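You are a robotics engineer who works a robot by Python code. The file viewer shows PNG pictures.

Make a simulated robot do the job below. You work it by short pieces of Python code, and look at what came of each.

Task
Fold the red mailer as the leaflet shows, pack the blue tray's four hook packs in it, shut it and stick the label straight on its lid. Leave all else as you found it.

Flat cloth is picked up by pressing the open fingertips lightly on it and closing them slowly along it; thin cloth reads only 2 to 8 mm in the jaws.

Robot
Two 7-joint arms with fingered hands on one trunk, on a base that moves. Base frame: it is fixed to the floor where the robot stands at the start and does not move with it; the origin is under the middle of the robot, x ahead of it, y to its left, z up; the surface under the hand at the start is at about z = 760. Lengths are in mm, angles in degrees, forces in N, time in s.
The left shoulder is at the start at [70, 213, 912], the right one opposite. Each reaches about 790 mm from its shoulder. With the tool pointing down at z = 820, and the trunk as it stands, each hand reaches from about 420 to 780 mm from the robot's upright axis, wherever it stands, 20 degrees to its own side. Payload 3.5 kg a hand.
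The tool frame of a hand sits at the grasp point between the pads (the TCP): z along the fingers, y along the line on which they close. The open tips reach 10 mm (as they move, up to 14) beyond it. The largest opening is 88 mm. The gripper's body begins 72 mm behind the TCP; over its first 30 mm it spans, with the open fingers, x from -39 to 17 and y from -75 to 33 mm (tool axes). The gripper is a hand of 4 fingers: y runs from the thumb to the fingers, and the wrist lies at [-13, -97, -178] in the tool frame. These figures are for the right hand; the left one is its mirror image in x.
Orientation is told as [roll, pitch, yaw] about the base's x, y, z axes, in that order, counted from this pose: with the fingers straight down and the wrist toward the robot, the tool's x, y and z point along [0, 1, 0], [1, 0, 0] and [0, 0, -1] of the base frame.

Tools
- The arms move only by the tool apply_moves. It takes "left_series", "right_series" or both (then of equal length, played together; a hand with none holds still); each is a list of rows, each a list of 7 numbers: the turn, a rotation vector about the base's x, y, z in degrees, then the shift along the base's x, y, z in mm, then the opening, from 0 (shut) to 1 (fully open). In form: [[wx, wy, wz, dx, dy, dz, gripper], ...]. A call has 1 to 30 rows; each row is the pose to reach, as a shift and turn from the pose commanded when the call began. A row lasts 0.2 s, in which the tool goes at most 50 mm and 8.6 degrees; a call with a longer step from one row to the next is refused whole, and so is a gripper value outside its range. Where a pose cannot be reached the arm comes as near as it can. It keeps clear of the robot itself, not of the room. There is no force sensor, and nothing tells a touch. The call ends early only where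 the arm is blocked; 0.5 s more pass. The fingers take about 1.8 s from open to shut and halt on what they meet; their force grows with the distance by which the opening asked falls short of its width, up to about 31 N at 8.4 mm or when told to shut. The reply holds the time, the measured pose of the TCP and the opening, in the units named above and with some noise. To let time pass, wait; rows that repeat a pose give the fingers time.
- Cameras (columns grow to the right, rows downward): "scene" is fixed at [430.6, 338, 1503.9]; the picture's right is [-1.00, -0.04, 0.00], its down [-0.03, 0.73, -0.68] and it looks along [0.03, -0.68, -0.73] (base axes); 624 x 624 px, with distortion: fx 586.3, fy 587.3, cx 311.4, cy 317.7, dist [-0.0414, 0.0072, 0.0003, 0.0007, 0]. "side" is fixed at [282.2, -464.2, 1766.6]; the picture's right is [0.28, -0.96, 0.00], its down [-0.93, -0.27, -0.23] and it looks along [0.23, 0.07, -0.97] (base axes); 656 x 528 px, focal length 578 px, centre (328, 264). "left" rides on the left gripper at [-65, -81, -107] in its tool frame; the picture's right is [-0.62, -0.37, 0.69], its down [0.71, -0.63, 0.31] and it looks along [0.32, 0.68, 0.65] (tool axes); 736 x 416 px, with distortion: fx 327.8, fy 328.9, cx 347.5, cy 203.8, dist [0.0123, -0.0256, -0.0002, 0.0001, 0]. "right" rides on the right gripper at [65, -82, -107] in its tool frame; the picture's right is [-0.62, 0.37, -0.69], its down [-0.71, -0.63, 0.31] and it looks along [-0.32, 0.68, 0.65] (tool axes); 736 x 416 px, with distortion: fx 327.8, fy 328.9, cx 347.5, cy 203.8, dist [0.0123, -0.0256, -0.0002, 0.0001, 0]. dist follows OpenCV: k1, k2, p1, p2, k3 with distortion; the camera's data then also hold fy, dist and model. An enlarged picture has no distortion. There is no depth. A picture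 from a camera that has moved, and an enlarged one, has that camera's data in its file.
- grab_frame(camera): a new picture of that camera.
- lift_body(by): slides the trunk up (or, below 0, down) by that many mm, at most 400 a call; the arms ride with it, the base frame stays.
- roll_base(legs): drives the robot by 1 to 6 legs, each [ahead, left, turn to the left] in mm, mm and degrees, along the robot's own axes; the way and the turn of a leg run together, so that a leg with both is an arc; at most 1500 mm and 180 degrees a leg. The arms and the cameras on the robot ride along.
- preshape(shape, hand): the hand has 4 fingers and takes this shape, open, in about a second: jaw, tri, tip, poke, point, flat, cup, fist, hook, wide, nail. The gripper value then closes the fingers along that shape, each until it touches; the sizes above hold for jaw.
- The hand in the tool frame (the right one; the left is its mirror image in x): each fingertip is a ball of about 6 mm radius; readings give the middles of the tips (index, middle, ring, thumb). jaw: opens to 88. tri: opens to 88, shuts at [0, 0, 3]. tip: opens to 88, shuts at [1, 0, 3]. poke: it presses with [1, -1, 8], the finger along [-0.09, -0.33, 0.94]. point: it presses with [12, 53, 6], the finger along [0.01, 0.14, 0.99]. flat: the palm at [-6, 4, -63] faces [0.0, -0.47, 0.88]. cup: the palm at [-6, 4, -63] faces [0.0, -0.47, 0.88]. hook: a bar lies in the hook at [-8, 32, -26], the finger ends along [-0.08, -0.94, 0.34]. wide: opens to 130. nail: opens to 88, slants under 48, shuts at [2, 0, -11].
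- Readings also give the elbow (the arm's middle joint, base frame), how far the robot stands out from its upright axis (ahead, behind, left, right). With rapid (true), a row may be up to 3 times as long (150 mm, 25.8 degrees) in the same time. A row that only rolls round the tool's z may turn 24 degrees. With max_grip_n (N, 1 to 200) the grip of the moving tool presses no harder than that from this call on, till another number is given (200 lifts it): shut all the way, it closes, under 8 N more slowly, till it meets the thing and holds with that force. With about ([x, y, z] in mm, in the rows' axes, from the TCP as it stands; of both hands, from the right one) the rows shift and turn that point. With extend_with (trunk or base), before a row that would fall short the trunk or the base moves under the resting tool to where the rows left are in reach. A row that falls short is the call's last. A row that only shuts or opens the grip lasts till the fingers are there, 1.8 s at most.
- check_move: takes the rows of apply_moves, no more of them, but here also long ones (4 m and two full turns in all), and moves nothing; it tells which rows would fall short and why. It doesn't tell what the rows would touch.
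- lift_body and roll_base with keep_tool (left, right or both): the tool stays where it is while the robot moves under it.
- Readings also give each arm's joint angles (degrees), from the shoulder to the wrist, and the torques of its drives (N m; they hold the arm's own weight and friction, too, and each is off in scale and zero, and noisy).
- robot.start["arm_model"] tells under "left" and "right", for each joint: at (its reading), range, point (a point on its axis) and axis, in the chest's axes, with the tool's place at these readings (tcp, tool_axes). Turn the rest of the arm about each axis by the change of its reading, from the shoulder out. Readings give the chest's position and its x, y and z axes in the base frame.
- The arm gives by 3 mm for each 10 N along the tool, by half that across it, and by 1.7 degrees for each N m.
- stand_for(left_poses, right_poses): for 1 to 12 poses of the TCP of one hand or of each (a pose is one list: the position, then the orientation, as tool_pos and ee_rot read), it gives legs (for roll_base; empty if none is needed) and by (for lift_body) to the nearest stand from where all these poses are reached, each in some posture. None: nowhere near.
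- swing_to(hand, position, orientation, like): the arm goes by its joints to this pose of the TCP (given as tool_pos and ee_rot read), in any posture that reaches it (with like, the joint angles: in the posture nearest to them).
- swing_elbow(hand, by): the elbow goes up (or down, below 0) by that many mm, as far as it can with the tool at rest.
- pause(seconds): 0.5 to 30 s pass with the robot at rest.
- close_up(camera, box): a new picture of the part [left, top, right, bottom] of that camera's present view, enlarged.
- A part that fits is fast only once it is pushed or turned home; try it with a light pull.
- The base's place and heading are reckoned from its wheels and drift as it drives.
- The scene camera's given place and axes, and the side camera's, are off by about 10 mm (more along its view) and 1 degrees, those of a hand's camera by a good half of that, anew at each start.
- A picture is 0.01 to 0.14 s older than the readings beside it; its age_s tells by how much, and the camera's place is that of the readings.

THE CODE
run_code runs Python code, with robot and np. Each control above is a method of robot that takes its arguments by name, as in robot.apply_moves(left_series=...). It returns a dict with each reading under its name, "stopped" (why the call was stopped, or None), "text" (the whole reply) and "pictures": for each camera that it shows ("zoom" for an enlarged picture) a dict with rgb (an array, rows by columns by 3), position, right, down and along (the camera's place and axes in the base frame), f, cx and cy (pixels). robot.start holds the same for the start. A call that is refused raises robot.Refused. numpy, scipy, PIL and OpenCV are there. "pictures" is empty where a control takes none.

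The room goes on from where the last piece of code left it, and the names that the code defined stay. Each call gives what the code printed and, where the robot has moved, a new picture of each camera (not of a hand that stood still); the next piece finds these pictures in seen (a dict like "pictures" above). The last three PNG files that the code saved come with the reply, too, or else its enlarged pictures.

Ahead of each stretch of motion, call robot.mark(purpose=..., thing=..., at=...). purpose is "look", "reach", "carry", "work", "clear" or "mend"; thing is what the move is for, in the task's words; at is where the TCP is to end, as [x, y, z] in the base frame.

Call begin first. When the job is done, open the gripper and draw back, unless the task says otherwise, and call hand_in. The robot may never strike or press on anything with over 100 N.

Request:
begin()

```text
The code runs in /workdir/runs/start0.
t: 0.0
left_tool_pos: [561.8, 4.4, 970.8]
left_ee_rot: [0.1, 0.1, 0.0]
left_width: 88.0
left_shape: jaw
left_fingertips: [[-5.3, 49.3, 2.1], [8.8, 50.2, 3.1], [23.3, 49.9, -0.3], [-0.5, -49.4, 0.7]]
left_joint angles: [151.7, -6.6, 44.1, 69.4, 50.3, -38.9, -10.0]
left_joint torques: [12.22, 4.8, 0.54, -4.95, -0.23, 0.46, 0.0]
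left_elbow: [226.4, 160.9, 1158.9]
right_tool_pos: [369.9, -423.7, 954.8]
right_ee_rot: [0.1, 0.0, -0.1]
right_width: 87.9
right_shape: jaw
right_fingertips: [[4.8, 49.1, 1.6], [-9.3, 49.7, 3.5], [-23.7, 49.7, 0.0], [0.6, -50.7, 1.5]]
right_joint angles: [169.8, -4.7, -69.4, 109.6, -59.2, -34.6, -16.7]
right_joint torques: [5.52, -6.39, -0.78, -5.88, -0.39, 0.39, -0.14]
right_elbow: [134.6, -213.8, 1202.1]
trunk travel left (down, up): [-475.0, 365.0]
robot x, y, heading: [1.3, 1.0, 0.2]
stands out: [626.0, 265.0, 271.0, 481.0]
chest position: [2.6, -1.8, 911.1]
chest axes: [[1.0, 0.0, -0.0024], [0.0, 1.0, 0.0012], [0.0024, -0.0012, 1.0]]
at 0 s; pictures: scene, right, left, side
```

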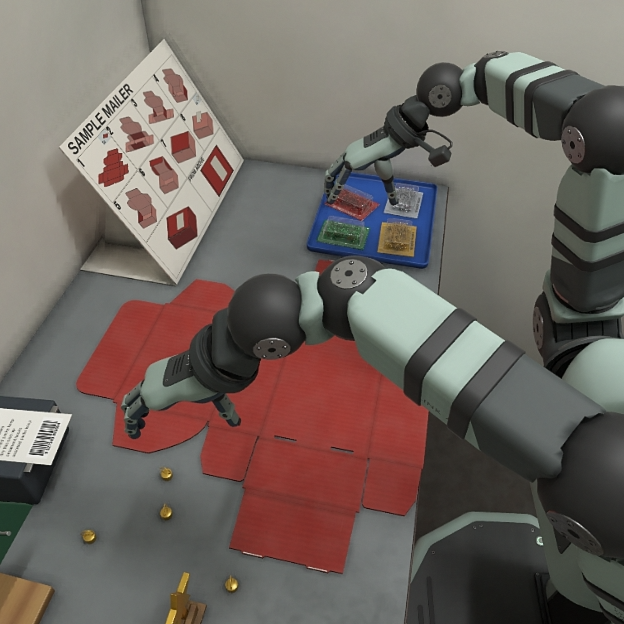

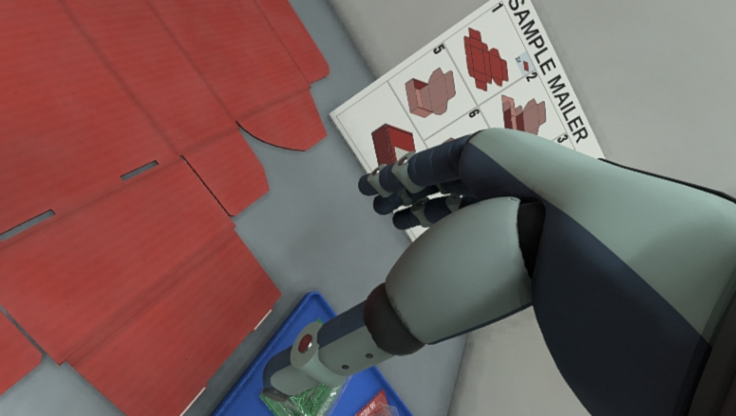

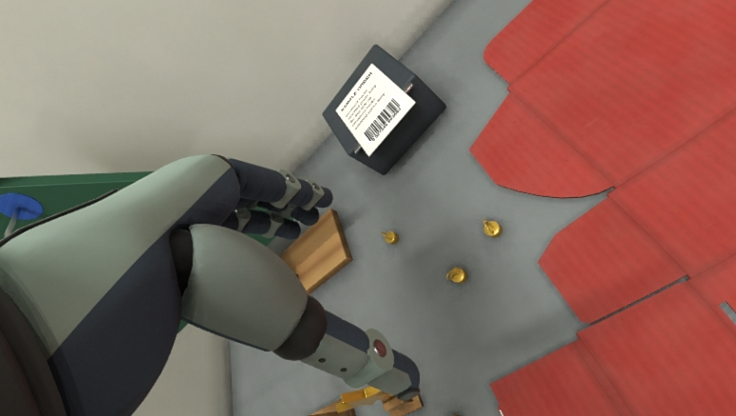

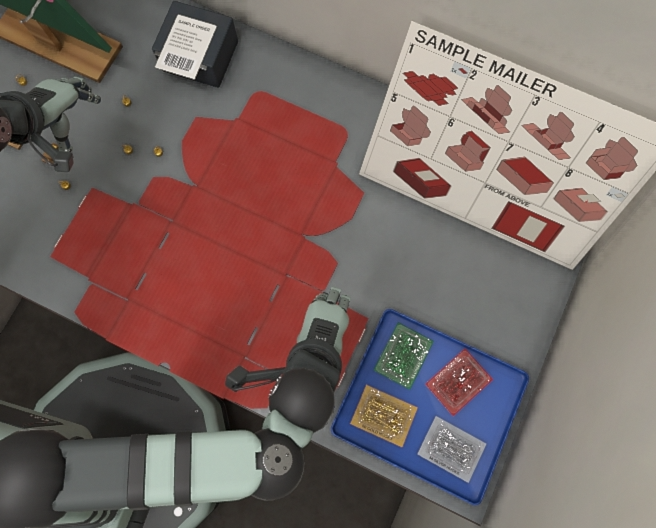

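```python
import numpy as np, cv2
from PIL import Image
print(robot.start.keys())
for k,v in robot.start['pictures'].items():
    print(k,{a:(b if a!='rgb' else b.shape) for a,b in v.items()})
print(robot.start['arm_model'])
r=robot.close_up(camera='side',box=[355,15,656,275])
Image.fromarray(r['pictures']['zoom']['rgb']).save('leaf.png')
print(r['pictures']['zoom']['rgb'].shape)
```

```text
dict_keys(['stopped', 'text', 't', 'left_tool_pos', 'left_ee_rot', 'left_width', 'left_shape', 'left_fingertips', 'left_joint angles', 'left_joint torques', 'left_elbow', 'right_tool_pos', 'right_ee_rot', 'right_width', 'right_shape', 'right_fingertips', 'right_joint angles', 'right_joint torques', 'right_elbow', 'trunk travel left (down, up)', 'robot x, y, heading', 'stands out', 'chest position', 'chest axes', 'pictures', 'arm_model'])
scene {'position': array([ 430.6,  338. , 1503.9]), 'right': array([-0.9991, -0.0429,  0.    ]), 'down': array([-0.0315,  0.7335, -0.679 ]), 'along': array([ 0.0291, -0.6784, -0.7341]), 'f': 586.3, 'cx': 311.4, 'cy': 317.7, 'fy': 587.3, 'dist': array([-0.0414,  0.0072,  0.0003,  0.0007,  0.    ]), 'model': 'radial', 'age_s': 0.098, 'rgb': (624, 624, 3)}
right {'position': array([ 288. , -359.1, 1062.8]), 'right': array([ 0.3684, -0.6209,  0.6919]), 'down': array([-0.6311, -0.7136, -0.3044]), 'along': array([ 0.6827, -0.3245, -0.6547]), 'f': 327.8, 'cx': 347.5, 'cy': 203.8, 'fy': 328.9, 'dist': array([ 0.0123, -0.0256, -0.0002,  0.0001,  0.    ]), 'model': 'radial', 'age_s': 0.047, 'rgb': (416, 736, 3)}
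left {'position': array([ 480.9,  -60.3, 1078. ]), 'right': array([-0.3697, -0.6199, -0.6921]), 'down': array([-0.6309,  0.7144, -0.3029]), 'along': array([ 0.6822,  0.3246, -0.6552]), 'f': 327.8, 'cx': 347.5, 'cy': 203.8, 'fy': 328.9, 'dist': array([ 0.0123, -0.0256, -0.0002,  0.0001,  0.    ]), 'model': 'radial', 'age_s': 0.042, 'rgb': (416, 736, 3)}
side {'position': array([ 282.2, -464.2, 1766.6]), 'right': array([ 0.281 , -0.9597,  0.    ]), 'down': array([-0.9329, -0.2732, -0.2345]), 'along': array([ 0.2251,  0.0659, -0.9721]), 'f': 577.9, 'cx': 328.0, 'cy': 264.0, 'age_s': 0.107, 'rgb': (528, 656, 3)}
{'left': {'at': [151.67, -6.64, 44.09, 69.44, 50.25, -38.92, -9.96], 'range': [[-66.0, 170.0], [-23.0, 147.0], [-147.0, 147.0], [2.0, 144.0], [-84.0, 84.0], [-115.0, 115.0], [-172.0, 172.0]], 'point': [[67.8, 146.5, 0.1], [67.8, 214.0, 0.1], [109.4, 203.8, 77.6], [223.5, 160.2, 246.6], [390.2, 11.7, 257.7], [459.8, 19.5, 239.9], [493.1, 19.5, 196.1]], 'axis': [[0.0, -1.0, 0.0012], [-0.8814, 0.0006, 0.4724], [-0.4693, 0.1146, -0.8756], [0.6524, 0.7132, -0.2564], [0.2304, 0.1356, 0.9636], [0.1379, -0.9848, 0.1056], [-0.6048, 0.0007, 0.7964]], 'slides': [False, False, False, False, False, False, False], 'tcp': [557.4, 6.8, 62.5], 'tool_axes': [[-0.0003, 1.0, -0.0011], [1.0, 0.0003, 0.0037], [0.0037, -0.0011, -1.0]]}, 'right': {'at': [169.78, -4.71, -69.39, 109.62, -59.19, -34.55, -16.66], 'range': [[-66.0, 170.0], [-23.0, 147.0], [-147.0, 147.0], [2.0, 144.0], [-84.0, 84.0], [-115.0, 115.0], [-172.0, 172.0]], 'point': [[67.8, -144.3, 0.5], [67.8, -211.8, 0.6], [83.3, -204.4, 87.4], [129.7, -214.2, 290.5], [200.1, -421.9, 247.6], [267.4, -433.7, 223.9], [300.7, -433.8, 180.1]], 'axis': [[0.0, -1.0, 0.0012], [0.9846, -0.0002, -0.175], [0.1744, 0.0832, 0.9811], [0.9165, 0.3506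, -0.1927], [-0.2852, 0.2348, -0.9293], [-0.2285, -0.9582, -0.172], [0.6049, -0.0013, -0.7963]], 'slides': [False, False, False, False, False, False, False], 'tcp': [365.0, -421.4, 46.5], 'tool_axes': [[0.0002, 1.0, -0.0015], [1.0, -0.0002, 0.0039], [0.0039, -0.0015, -1.0]]}}
(528, 656, 3)
at 0 s; pictures: leaf.png
```

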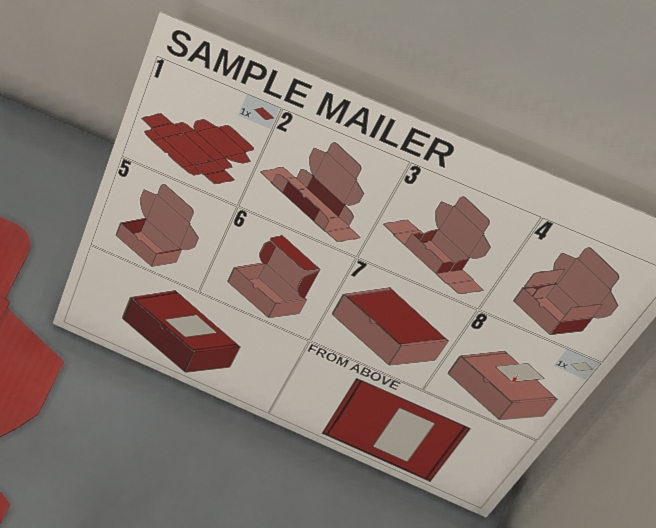

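```python
def zoom(cam,box,name=None,scale=1):
    r=robot.close_up(camera=cam,box=list(map(int,box)))
    p=r['pictures']['zoom']
    if name:
        im=Image.fromarray(p['rgb'])
        if scale!=1: im=im.resize((int(im.width*scale),int(im.height*scale)),Image.LANCZOS)
        im.save(name)
    return p
def tile(ps,name,cols=2):
    ims=[p['rgb'] if isinstance(p,dict) else p for p in ps]
    h=max(i.shape[0] for i in ims); w=max(i.shape[1] for i in ims)
    rows=(len(ims)+cols-1)//cols
    T=np.zeros((rows*h,cols*w,3),np.uint8)
    for k,i in enumerate(ims):
        T[(k//cols)*h:(k//cols)*h+i.shape[0],(k%cols)*w:(k%cols)*w+i.shape[1]]=i
    Image.fromarray(T).save(name)
cs=[(432,85),(488,108),(548,135),(612,158),(411,125),(468,150),(525,175),(585,202),(422,178),(528,222)]
ps=[zoom('side',[c[0]-42,c[1]-34,min(c[0]+42,656),c[1]+34]) for c in cs]
tile(ps[:4],'l1.png');tile(ps[4:8],'l2.png');tile(ps[8:],'l3.png')
```

```text
at 0 s; pictures: l1.png, l2.png, l3.png
```

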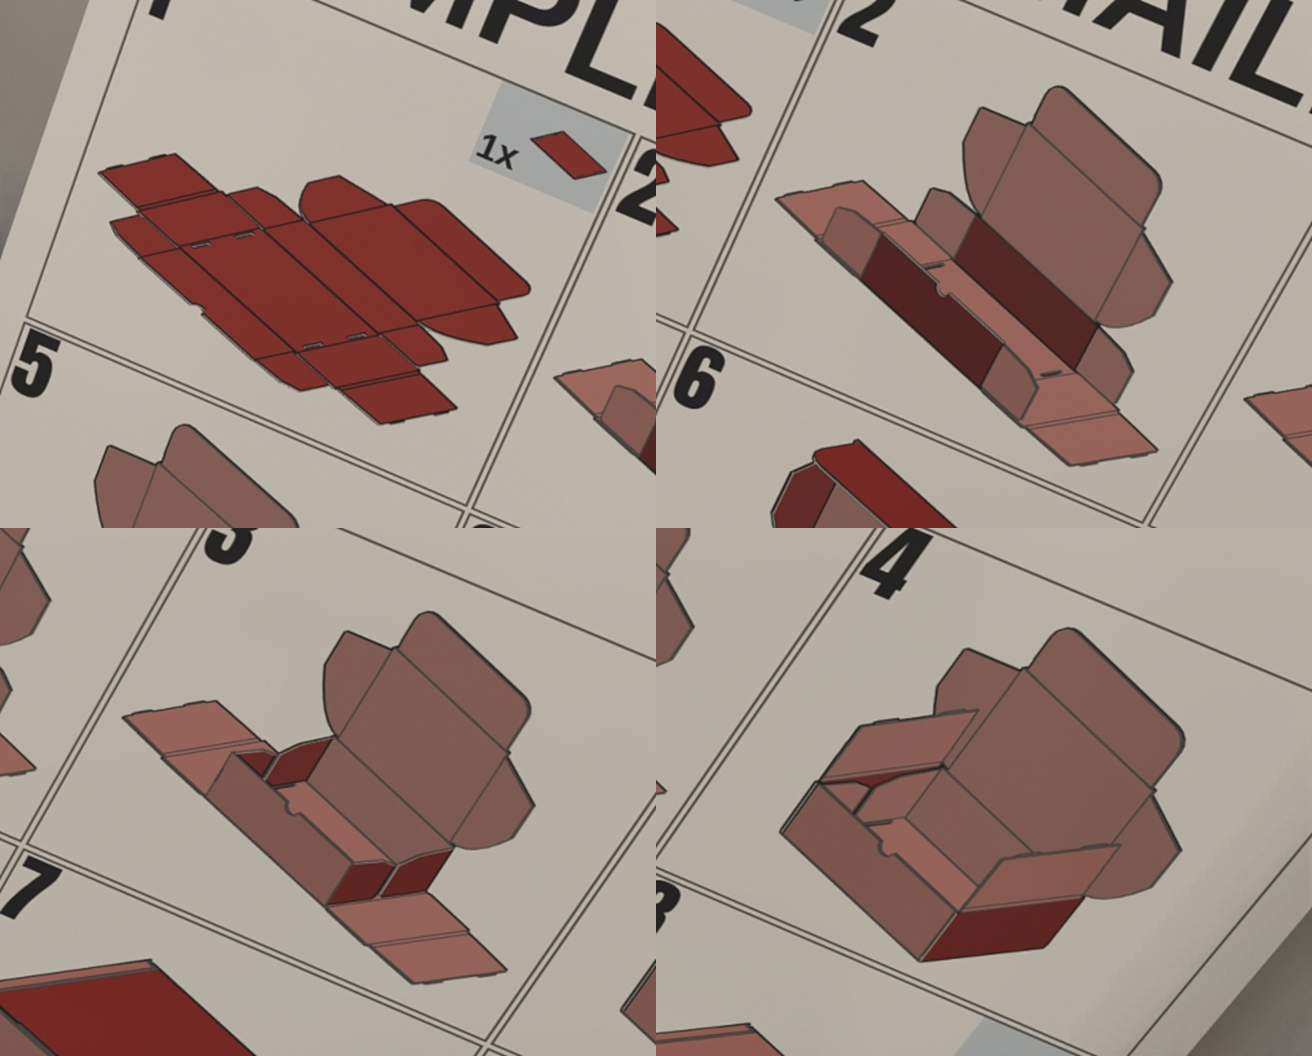

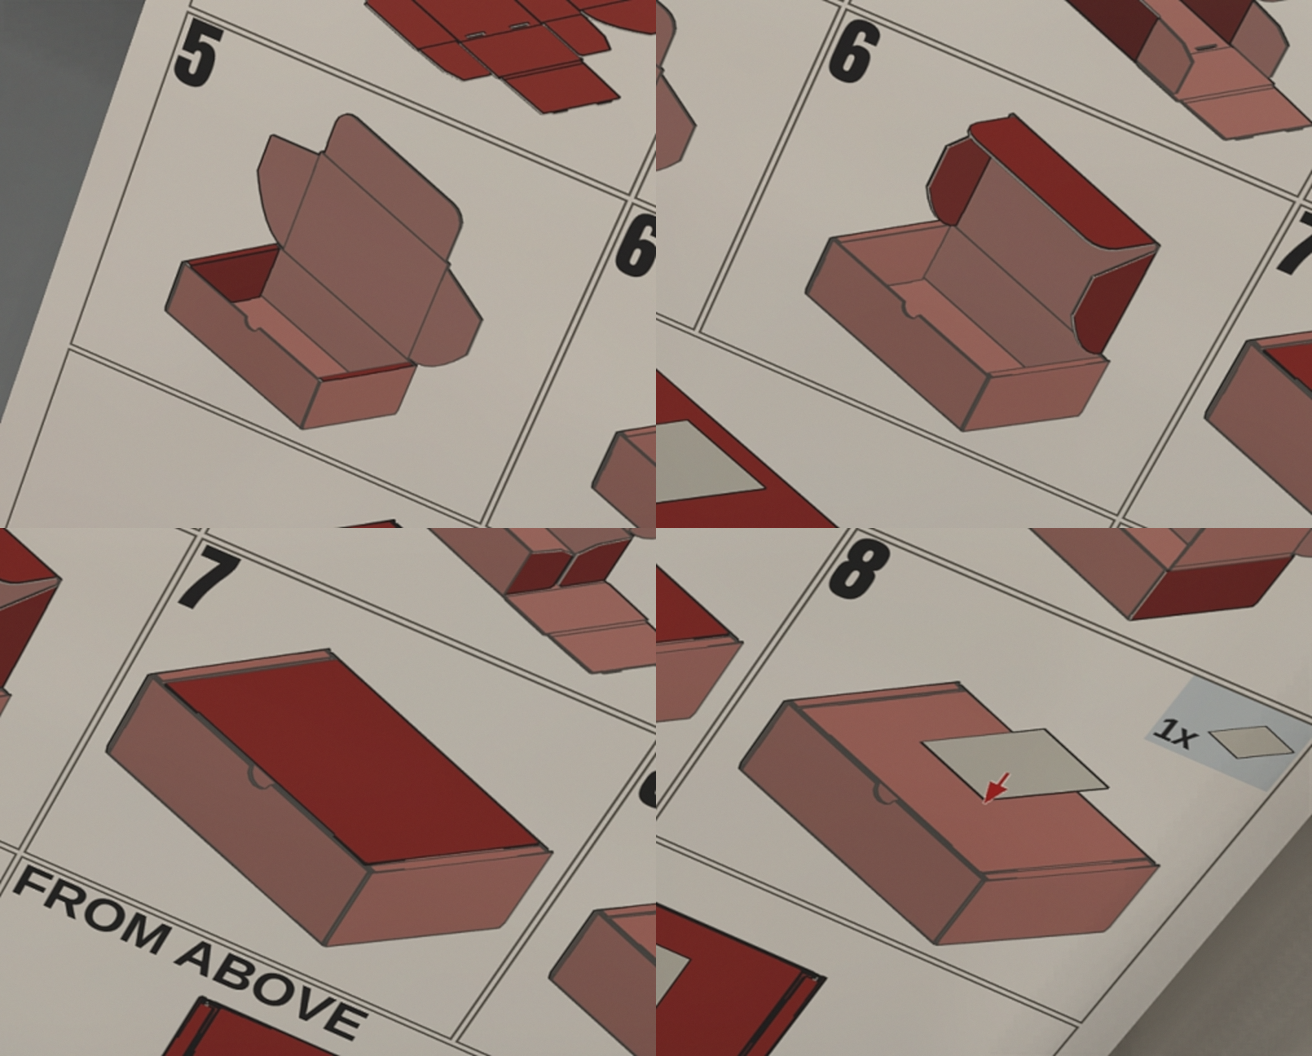

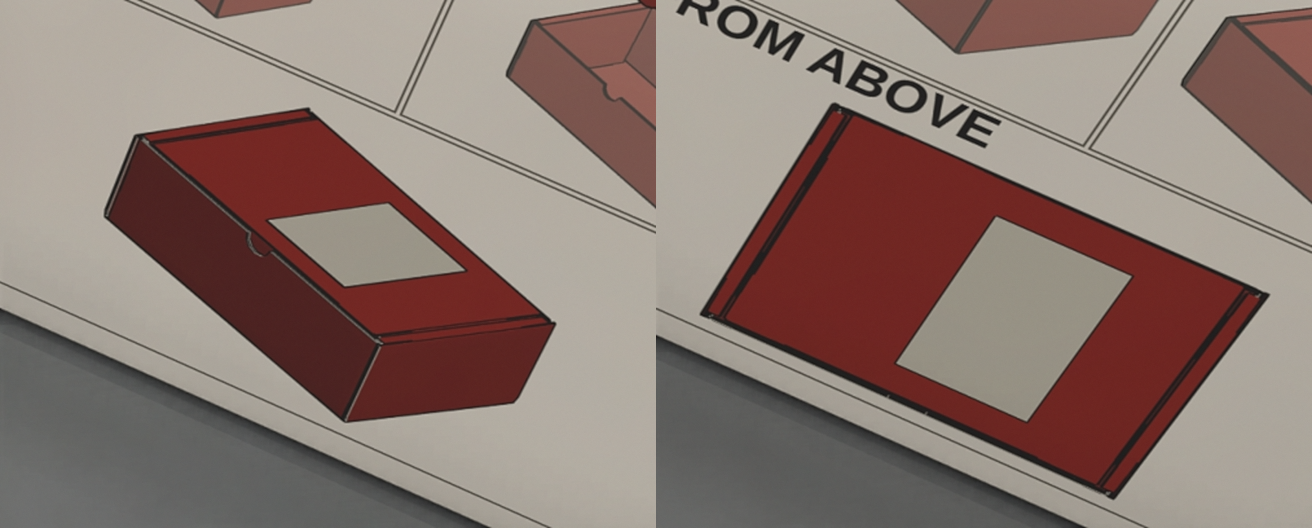

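```python
def proj(p,X):
    X=np.asarray(X,float); d=X-p['position']
    z=d@p['along']; x=(d@p['right'])/z; y=(d@p['down'])/z
    if 'dist' in p and p.get('dist') is not None:
        k1,k2,p1,p2,k3=p['dist']; r2=x*x+y*y
        s=1+k1*r2+k2*r2*r2+k3*r2**3
        x,y=x*s+2*p1*x*y+p2*(r2+2*x*x), y*s+p1*(r2+2*y*y)+2*p2*x*y
    return np.stack([p['cx']+p['f']*x,p['cy']+p.get('fy',p['f'])*y],-1)
def ray(p,uv):
    uv=np.asarray(uv,float).reshape(-1,2)
    K=np.array([[p['f'],0,p['cx']],[0,p.get('fy',p['f']),p['cy']],[0,0,1]])
    D=np.array(p['dist']) if p.get('dist') is not None else np.zeros(5)
    n=cv2.undistortPoints(uv.reshape(-1,1,2),K,D).reshape(-1,2)
    d=n[:,:1]*p['right']+n[:,1:]*p['down']+p['along']
    return d/np.linalg.norm(d,axis=1,keepdims=True)
def bp(p,uv,z=760):
    d=ray(p,uv); t=(z-p['position'][2])/d[:,2]
    return (p['position']+d*t[:,None]).squeeze()
def tri(obs):
    A=np.zeros((3,3));b=np.zeros(3)
    for p,uv in obs:
        d=ray(p,uv)[0];M=np.eye(3)-np.outer(d,d);A+=M;b+=M@p['position']
    X=np.linalg.solve(A,b)
    return X,[np.linalg.norm(np.cross(X-p['position'],ray(p,uv)[0])) for p,uv in obs]
def ortho(p,xr,yr,z=760,s=1.5,grid=50):
    # picture: up=+x, left=+y
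    xs=np.arange(xr[1],xr[0],-1/s); ys=np.arange(yr[1],yr[0],-1/s)
    Xg,Yg=np.meshgrid(xs,ys,indexing='ij')
    P=np.stack([Xg,Yg,np.full_like(Xg,z)],-1)
    uv=proj(p,P).astype(np.float32)
    d=P-p['position']; zz=d@p['along']; bad=(zz<=0)|(np.hypot(d@p['right'],d@p['down'])>1.6*zz)
    uv[bad]=-10
    im=cv2.remap(p['rgb'],uv[...,0],uv[...,1],cv2.INTER_CUBIC)
    if grid:
        for x in range(int(np.ceil(xr[0]/grid)*grid),int(xr[1]),grid):
            r=int((xr[1]-x)*s); cv2.line(im,(0,r),(8,r),(255,255,0),1); cv2.putText(im,str(x),(9,r+4),0,0.4,(255,255,0),1)
            for y in range(int(np.ceil(yr[0]/grid)*grid),int(yr[1]),grid):
                c=int((yr[1]-y)*s); cv2.drawMarker(im,(c,r),(255,255,0),cv2.MARKER_CROSS,5,1)
        for y in range(int(np.ceil(yr[0]/grid)*grid),int(yr[1]),grid):
            c=int((yr[1]-y)*s); cv2.putText(im,str(y),(c-14,12),0,0.4,(255,255,0),1)
    return im
S=robot.start['pictures']
Image.fromarray(ortho(S['side'],(150,950),(-850,250),s=1.2)).save('o1.png')
Image.fromarray(ortho(S['scene'],(150,950),(-850,250),s=1.2)).save('o2.png')
a=ortho(S['left'],(150,950),(-850,250),s=1.2);b=ortho(S['right'],(150,950),(-850,250),s=1.2)
c=a.copy(); c[:,600:]=b[:,600:]
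Image.fromarray(c).save('o3.png')
```

```text
code3:31: RuntimeWarning: overflow encountered in cast
  uv=proj(p,P).astype(np.float32)
at 0 s; pictures: o1.png, o2.png, o3.png
```

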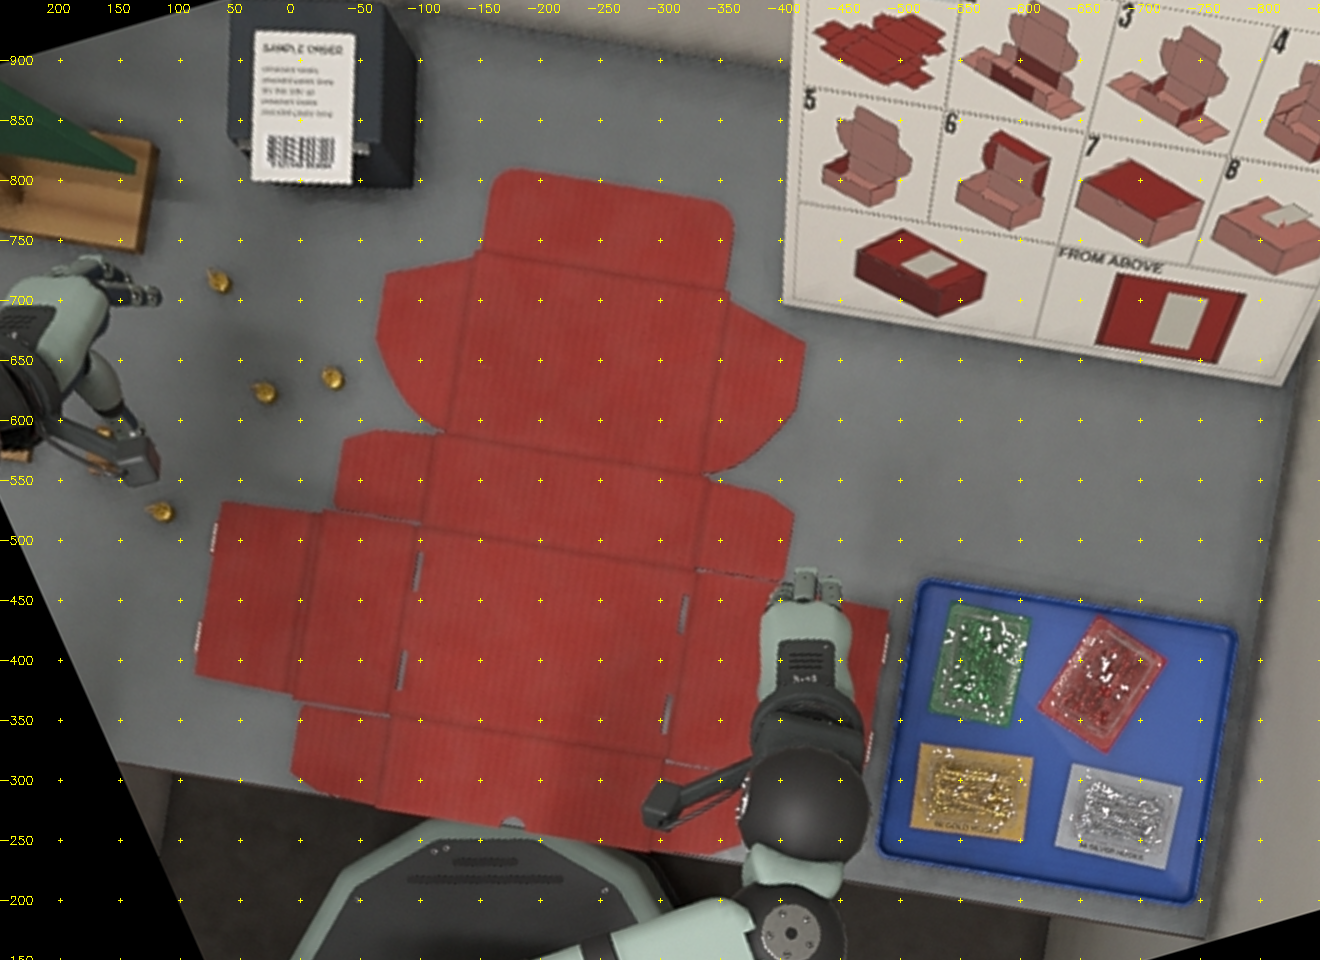

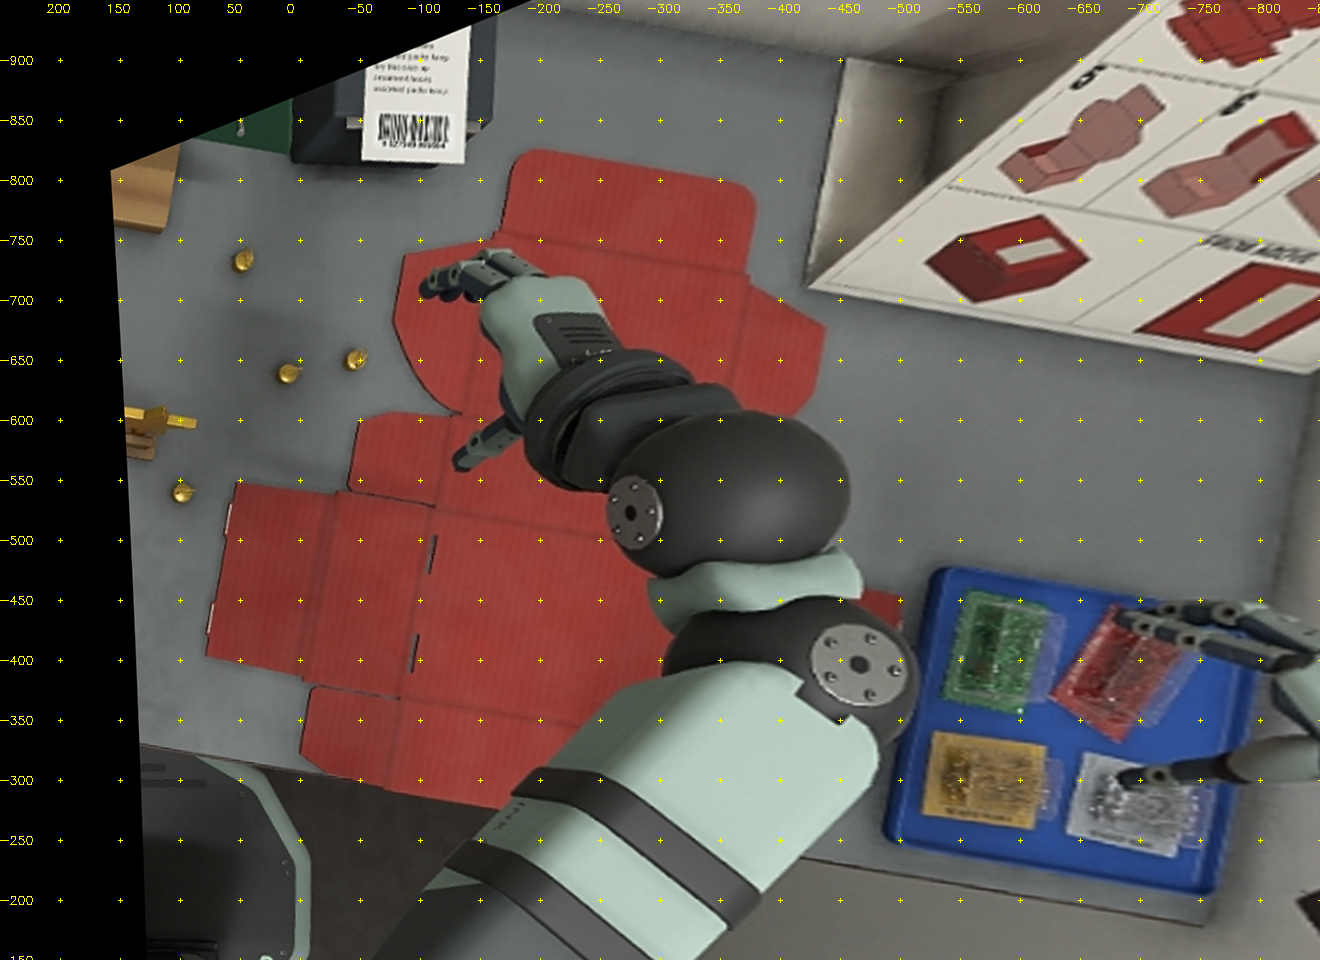

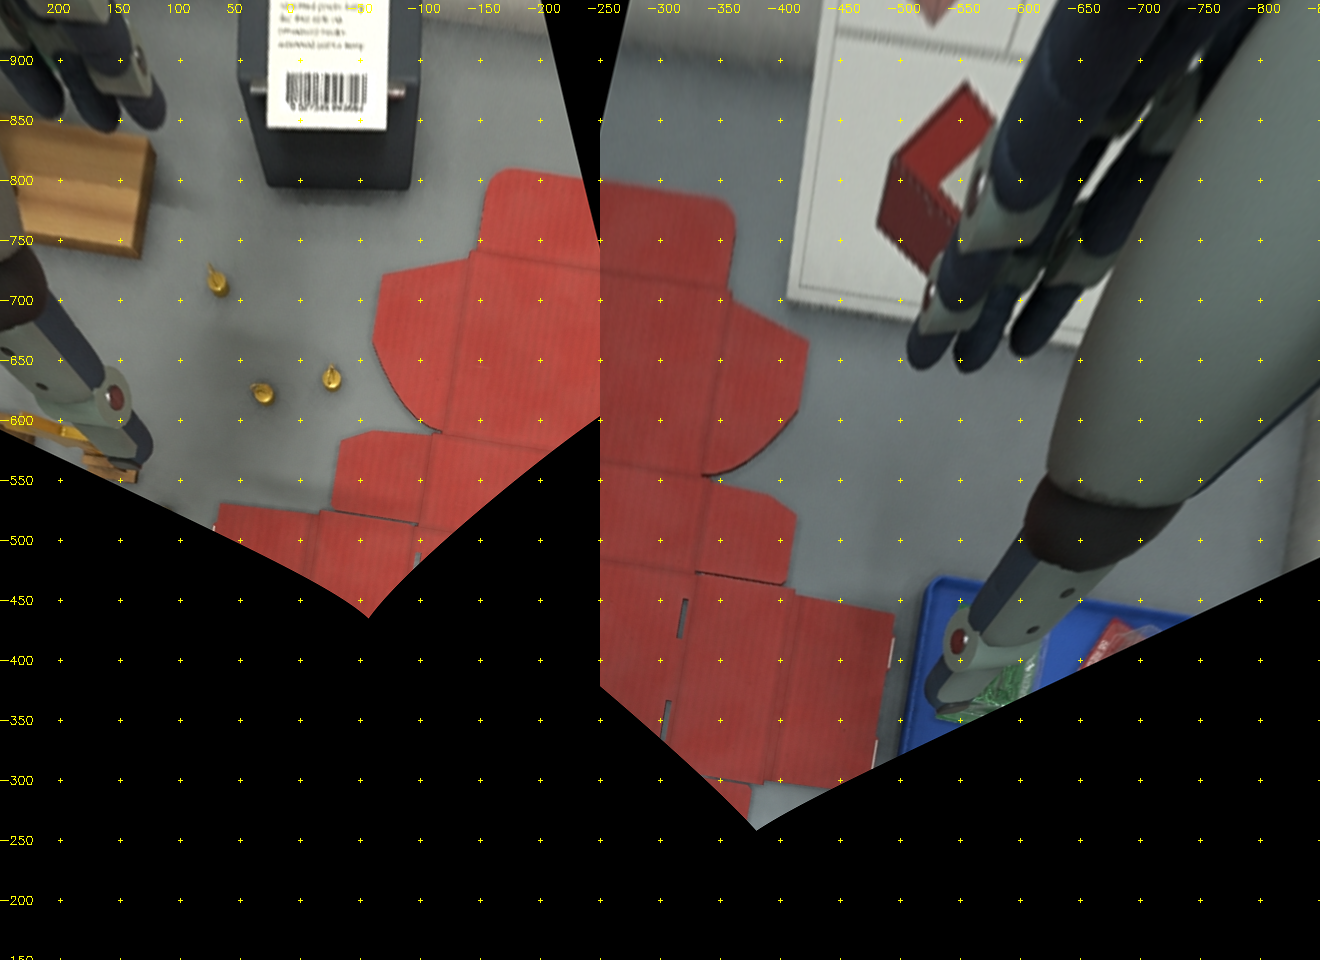

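```python
import warnings; warnings.filterwarnings('ignore')
def box_for(cam_p,pts,pad=4):
    uv=proj(cam_p,np.array(pts,float)); H,W=cam_p['rgb'].shape[:2]
    l,t=uv.min(0)-pad; r,b=uv.max(0)+pad
    return [max(0,l),max(0,t),min(W,r),min(H,b)]
class Fr:
    def __init__(s,o,ang):
        s.o=np.array([o[0],o[1],0.]); s.ang=ang; a=np.radians(ang)
        s.R=np.array([[np.cos(a),-np.sin(a),0],[np.sin(a),np.cos(a),0],[0,0,1]])
    def w(s,p): return np.asarray(p,float)@s.R.T+s.o
    def l(s,p): return (np.asarray(p,float)-s.o)@s.R
def orthoF(ps,F,ur,vr,z=762,s=2,grid=20,lab=2):
    us=np.arange(ur[1],ur[0],-1/s); vs=np.arange(vr[1],vr[0],-1/s)
    U,V=np.meshgrid(us,vs,indexing='ij')
    P=F.w(np.stack([U,V,np.full_like(U,z)],-1))
    out=np.zeros(U.shape+(3,),np.uint8); best=np.full(U.shape,-1e9)
    if isinstance(ps,dict): ps=[ps]
    for p in ps:
        uv=np.clip(proj(p,P),-1e4,1e4).astype(np.float32)
        d=P-p['position']; zz=d@p['along']; bad=(zz<=0)|(np.hypot(d@p['right'],d@p['down'])>1.6*zz)
        H,W=p['rgb'].shape[:2]
        m=np.minimum(np.minimum(uv[...,0],W-1-uv[...,0]),np.minimum(uv[...,1],H-1-uv[...,1])); m[bad]=-1
        im=cv2.remap(p['rgb'],uv[...,0],uv[...,1],cv2.INTER_CUBIC)
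        sel=(m>0)&(m>best); out[sel]=im[sel]; best[sel]=m[sel]
    if grid:
        for x in range(int(np.ceil(ur[0]/grid)*grid),int(ur[1]),grid):
            r=int(round((ur[1]-x)*s))
            if x%(grid*lab)==0: cv2.putText(out,str(x),(2,r+4),0,0.4,(255,255,0),1)
            for y in range(int(np.ceil(vr[0]/grid)*grid),int(vr[1]),grid):
                c=int(round((vr[1]-y)*s)); cv2.drawMarker(out,(c,r),(0,255,255),cv2.MARKER_CROSS,3,1)
        for y in range(int(np.ceil(vr[0]/grid)*grid),int(vr[1]),grid):
            if y%(grid*lab)==0:
                c=int(round((vr[1]-y)*s)); cv2.putText(out,str(y),(c-12,12),0,0.4,(255,255,0),1)
    return out
tiles=[]
for l in range(40,380,100):
    for t in range(80,430,80):
        tiles.append(zoom('side',[l,t,l+124,t+100]))
F0=Fr((414,-201.5),-8.8)
Image.fromarray(orthoF(tiles,F0,(-190,420),(-320,320),s=2.2)).save('o1.png')
```

```text
at 0 s; pictures: o1.png
```

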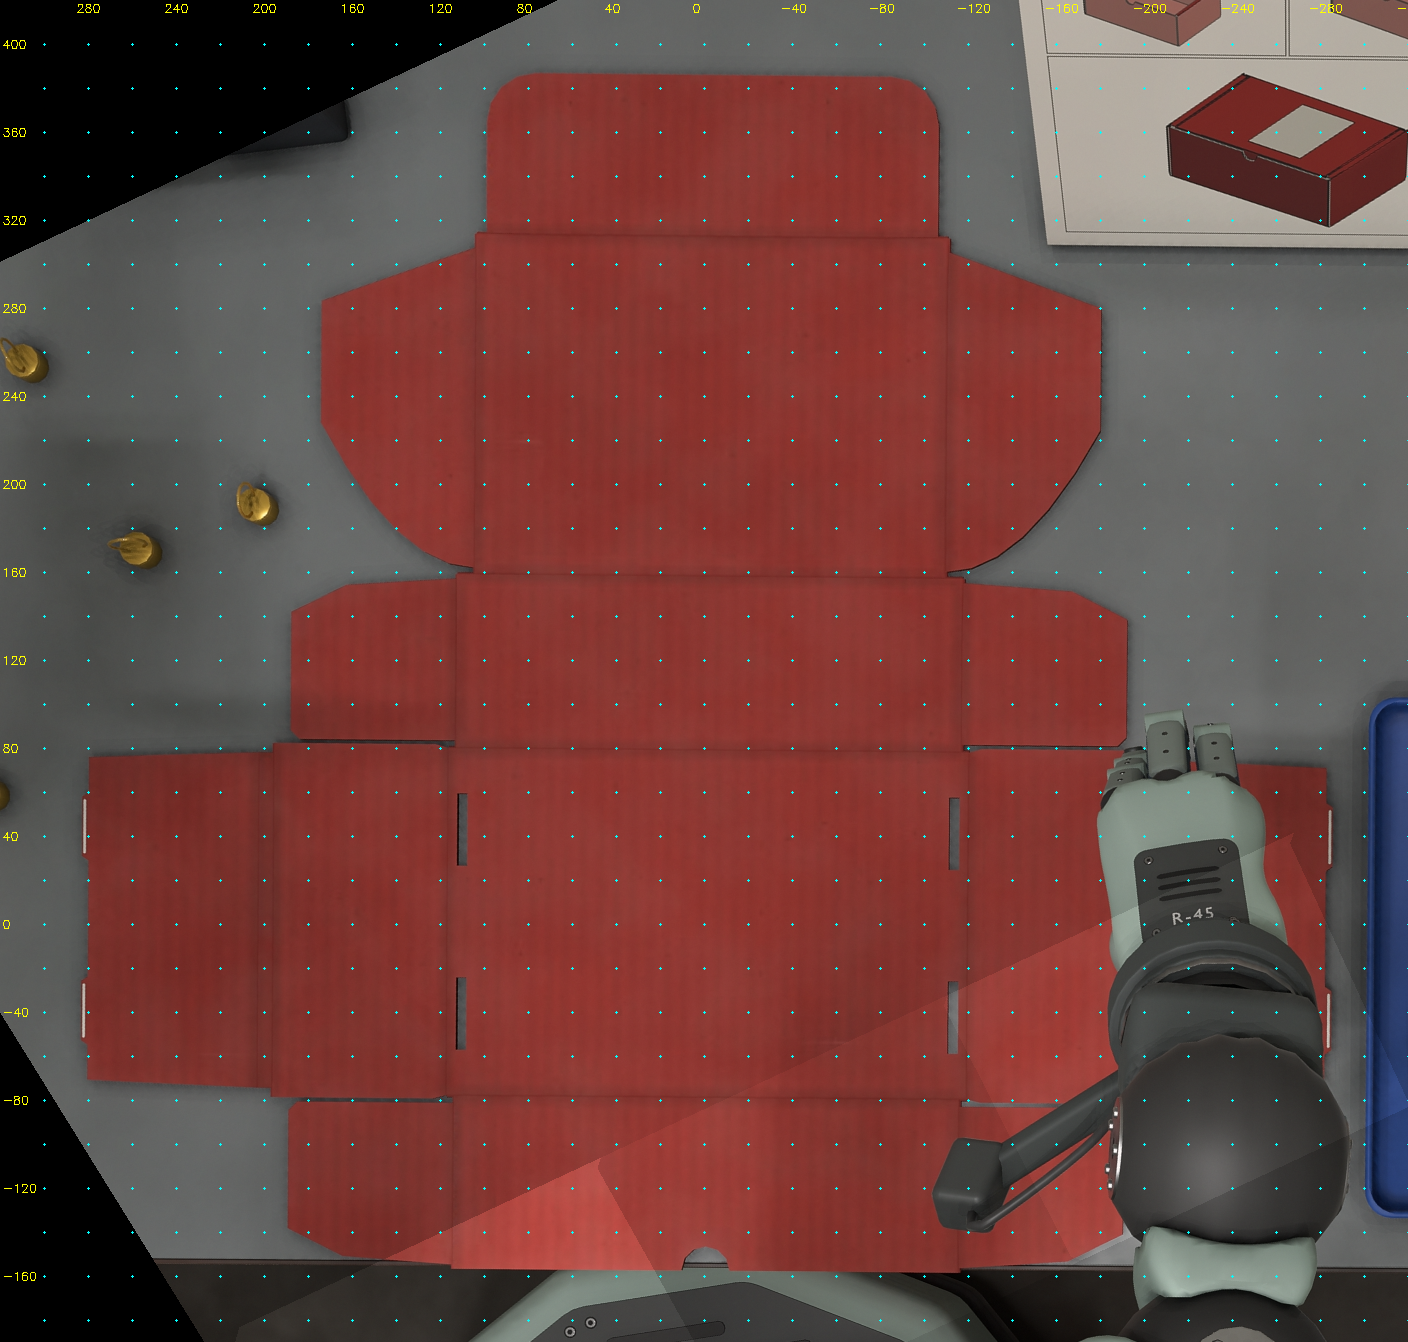

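```python
F=Fr(F0.w([0,-1.5,0])[:2],-9.3)
print(F.o)
ps=[zoom('scene',[220,520,360,600]),zoom('scene',[340,440,440,540]),zoom('scene',[100,390,230,490]),zoom('scene',[0,385,100,510])]
tile(ps,'a.png')
ps=[zoom('right',[220,90,340,230]),zoom('right',[170,270,310,416]),zoom('left',[470,140,640,240]),zoom('left',[310,35,460,185])]
tile(ps,'b.png')
ps=[zoom('side',[330,300,540,510]),zoom('side',[140,0,250,95]),zoom('scene',[300,165,450,275]),zoom('side',[0,0,170,200])]
tile(ps,'c.png')
```

```text
[ 413.77052125 -202.98234257    0.        ]
at 0 s; pictures: a.png, b.png, c.png
```

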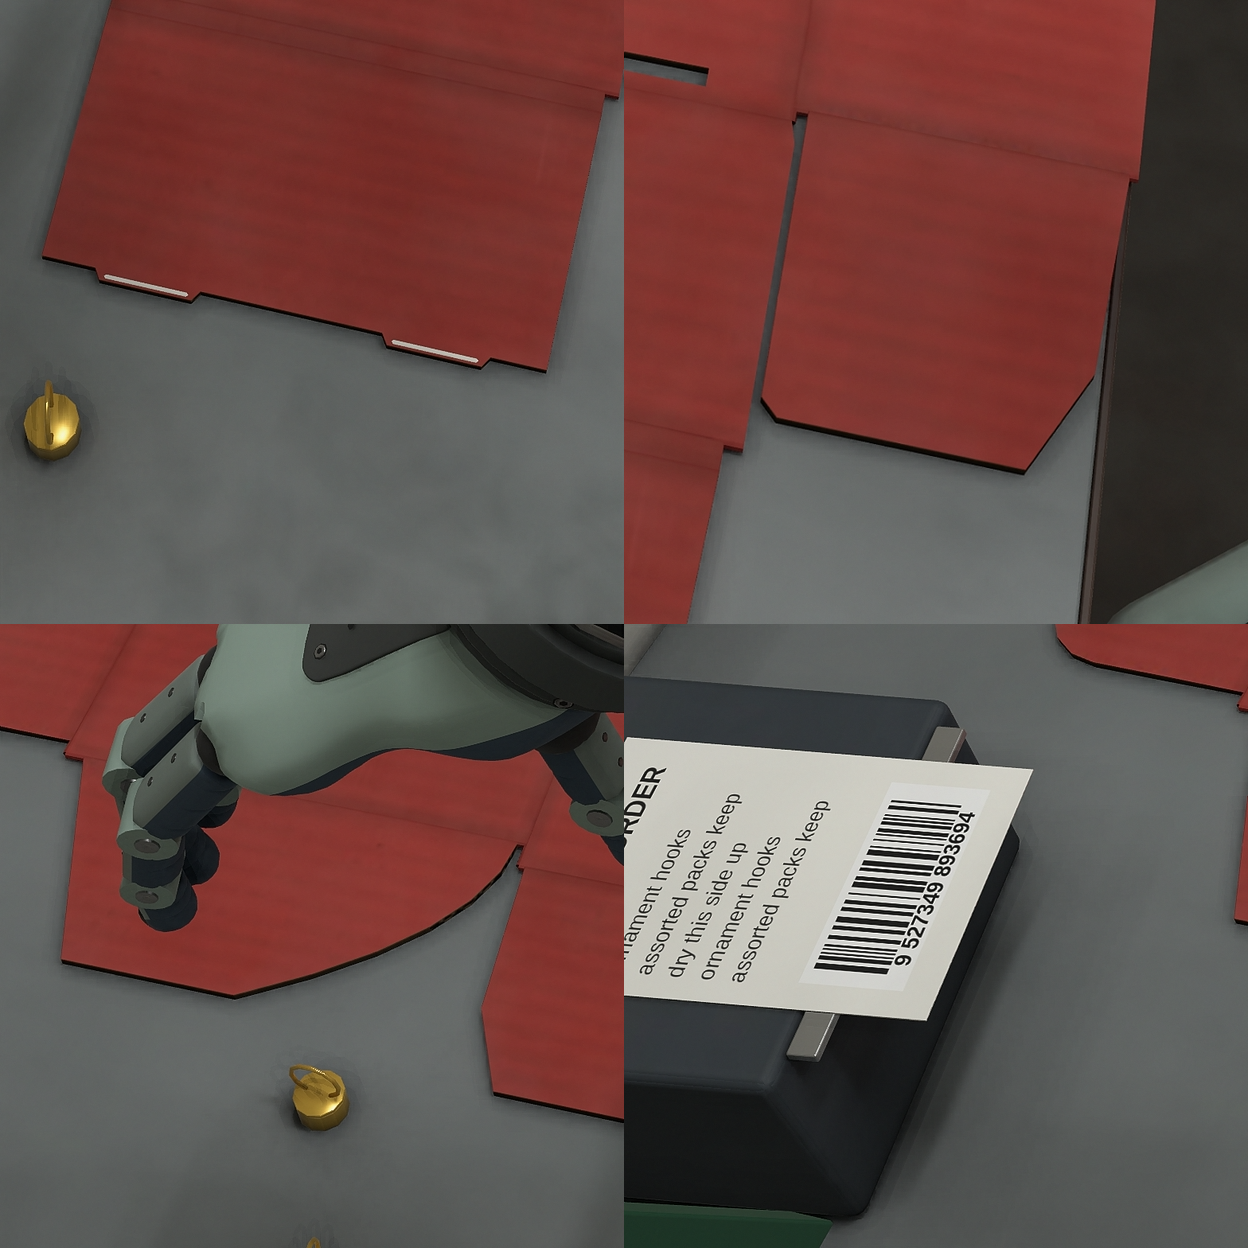

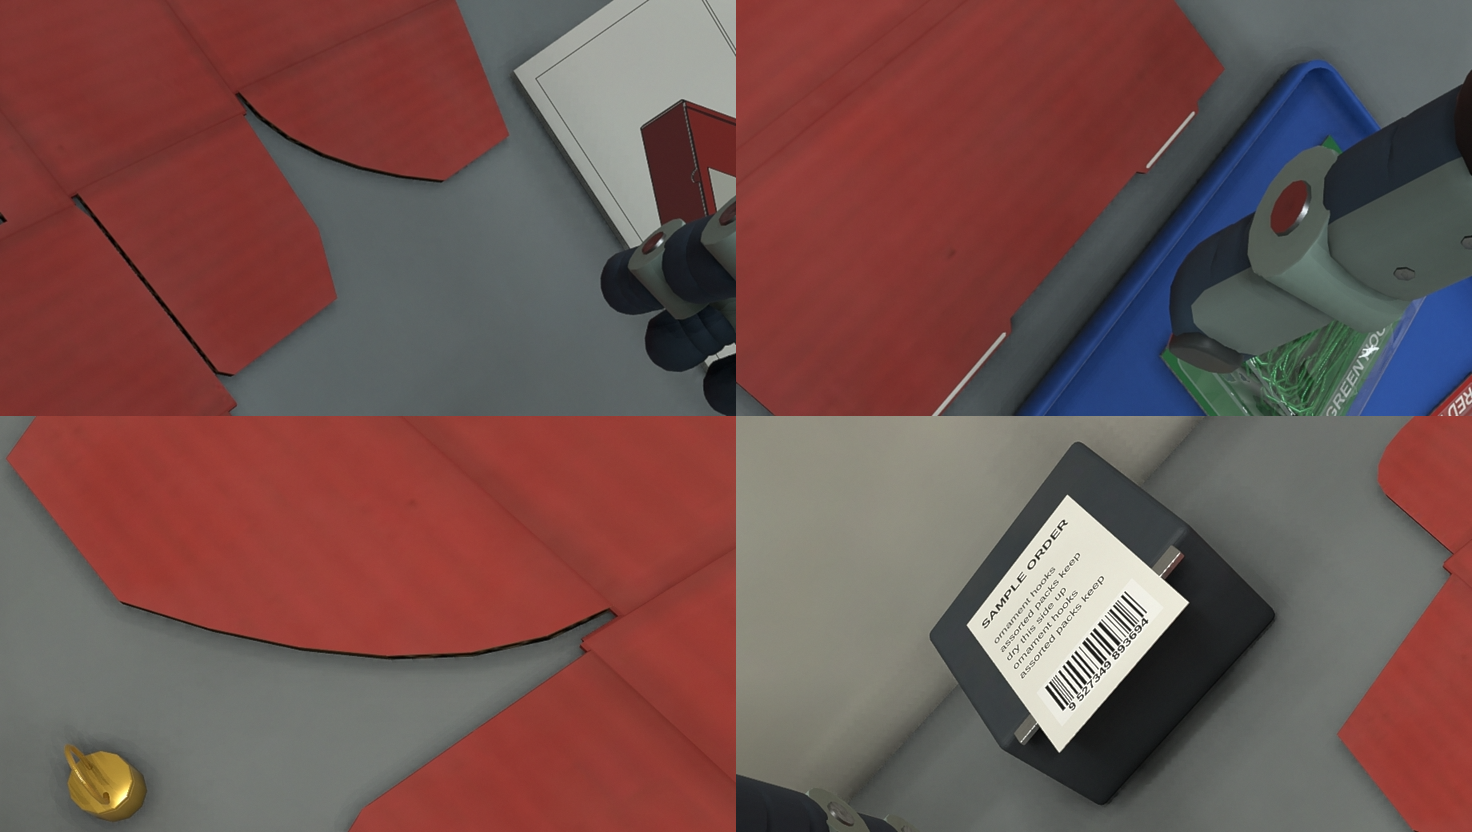

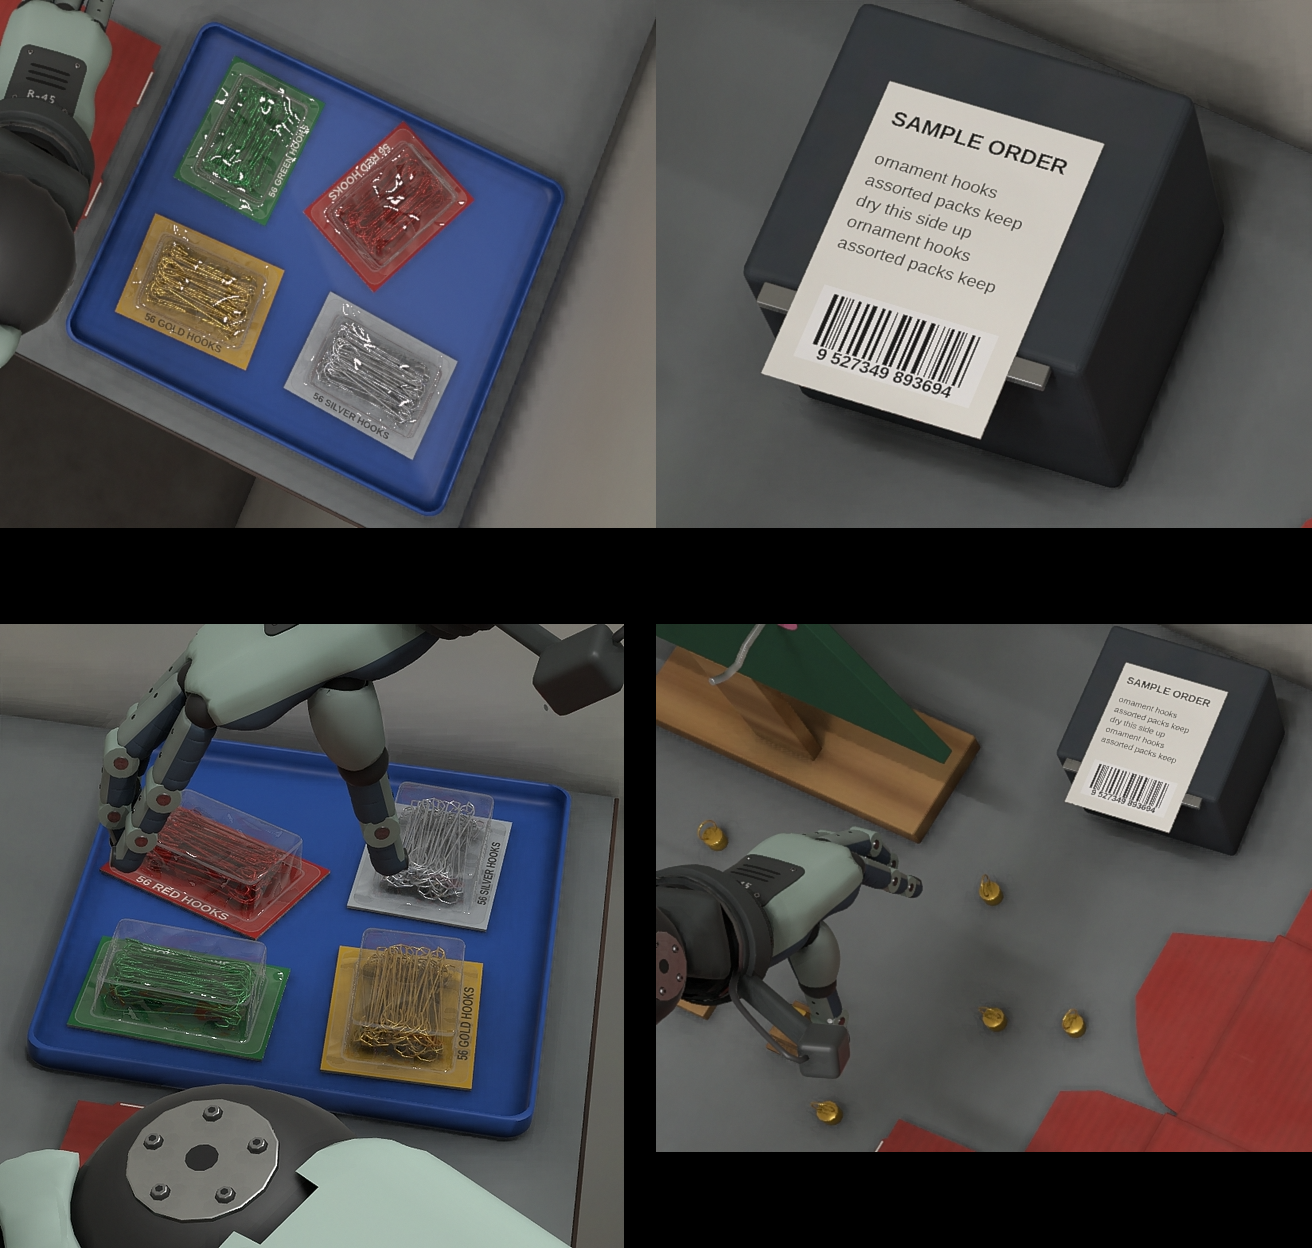

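```python
from scipy.spatial.transform import Rotation as Rot, Slerp
from scipy.optimize import least_squares
R0=np.array([[0,1,0],[1,0,0],[0,0,-1.]]).T
def rpy2R(rpy): return Rot.from_euler('xyz',rpy,degrees=True).as_matrix()@R0
def R2rpy(R): return Rot.from_matrix(R@R0.T).as_euler('xyz',degrees=True)
AM=robot.start['arm_model']
def rodr(a,th):
    K=np.array([[0,-a[2],a[1]],[a[2],0,-a[0]],[-a[1],a[0],0]])
    return np.eye(3)+np.sin(th)*K+(1-np.cos(th))*K@K
ARM={}
for h in ('left','right'):
    m=AM[h]; ax=np.array(m['axis']); ax/=np.linalg.norm(ax,axis=1,keepdims=True)
    ARM[h]=dict(at=np.array(m['at']),rng=np.array(m['range']),pt=np.array(m['point']),ax=ax,tcp=np.array(m['tcp']),R=Rot.from_matrix(np.array(m['tool_axes']).T).as_matrix())
def fk(h,q):
    m=ARM[h]; R=np.eye(3); t=np.zeros(3); pts=[]; axs=[]
    for i in range(7):
        pts.append(R@m['pt'][i]+t); axs.append(R@m['ax'][i])
        Ri=rodr(m['ax'][i],np.radians(q[i]-m['at'][i]))
        t=t+R@(m['pt'][i]-Ri@m['pt'][i]); R=R@Ri
    return R@m['tcp']+t,R@m['R'],np.array(pts),np.array(axs)
def ik(h,p,R,q0,it=60,marg=2):
    m=ARM[h]; q=np.array(q0,float); lo=m['rng'][:,0]+marg; hi=m['rng'][:,1]-marg
    for k in range(it):
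        P,RR,pts,axs=fk(h,q)
        e=np.r_[p-P,200*Rot.from_matrix(R@RR.T).as_rotvec()]
        if np.linalg.norm(e)<0.3: break
        J=np.vstack([np.cross(axs,P-pts).T,200*axs.T])
        act=np.ones(7,bool)
        for _ in range(3):
            Ja=J*act; dq=Ja.T@np.linalg.solve(Ja@Ja.T+100*np.eye(6),e)
            bad=((q<=lo+1e-6)&(dq<0))|((q>=hi-1e-6)&(dq>0))
            if not bad.any(): break
            act&=~bad
        dq=np.degrees(dq); s=np.abs(dq).max()
        if s>20: dq*=20/s
        q=np.clip(q+dq,lo,hi)
    return q,np.linalg.norm(e)
for h in ('left','right'):
    print(np.round(fk(h,np.zeros(7))[2]),np.round(fk(h,np.zeros(7))[3],2),np.round(fk(h,np.zeros(7))[0]))
ps=[zoom('side',[215,270,395,460]),zoom('side',[0,60,130,190]),zoom('scene',[310,80,470,230]),zoom('scene',[105,290,285,450])]
tile(ps,'a.png')
```

```text
[[  68.  146.    0.]
 [  68.  214.   -0.]
 [  68.  214.  -89.]
 [  40.  214. -295.]
 [  69.  213. -517.]
 [  69.  213. -589.]
 [  69.  213. -644.]] [[ 0. -1.  0.]
 [ 1.  0.  0.]
 [-0.  0.  1.]
 [ 0.  1. -0.]
 [ 1. -0.  0.]
 [-0. -1.  0.]
 [-0.  0.  1.]] [  40.  200. -789.]
[[  68. -144.    0.]
 [  68. -212.    1.]
 [  68. -212.  -88.]
 [  40. -212. -295.]
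 [  69. -212. -516.]
 [  69. -213. -588.]
 [  69. -213. -643.]] [[ 0. -1.  0.]
 [-1.  0. -0.]
 [ 0. -0. -1.]
 [ 0.  1. -0.]
 [-1.  0. -0.]
 [-0. -1.  0.]
 [ 0. -0. -1.]] [  40. -200. -789.]
at 0 s; pictures: a.png
```

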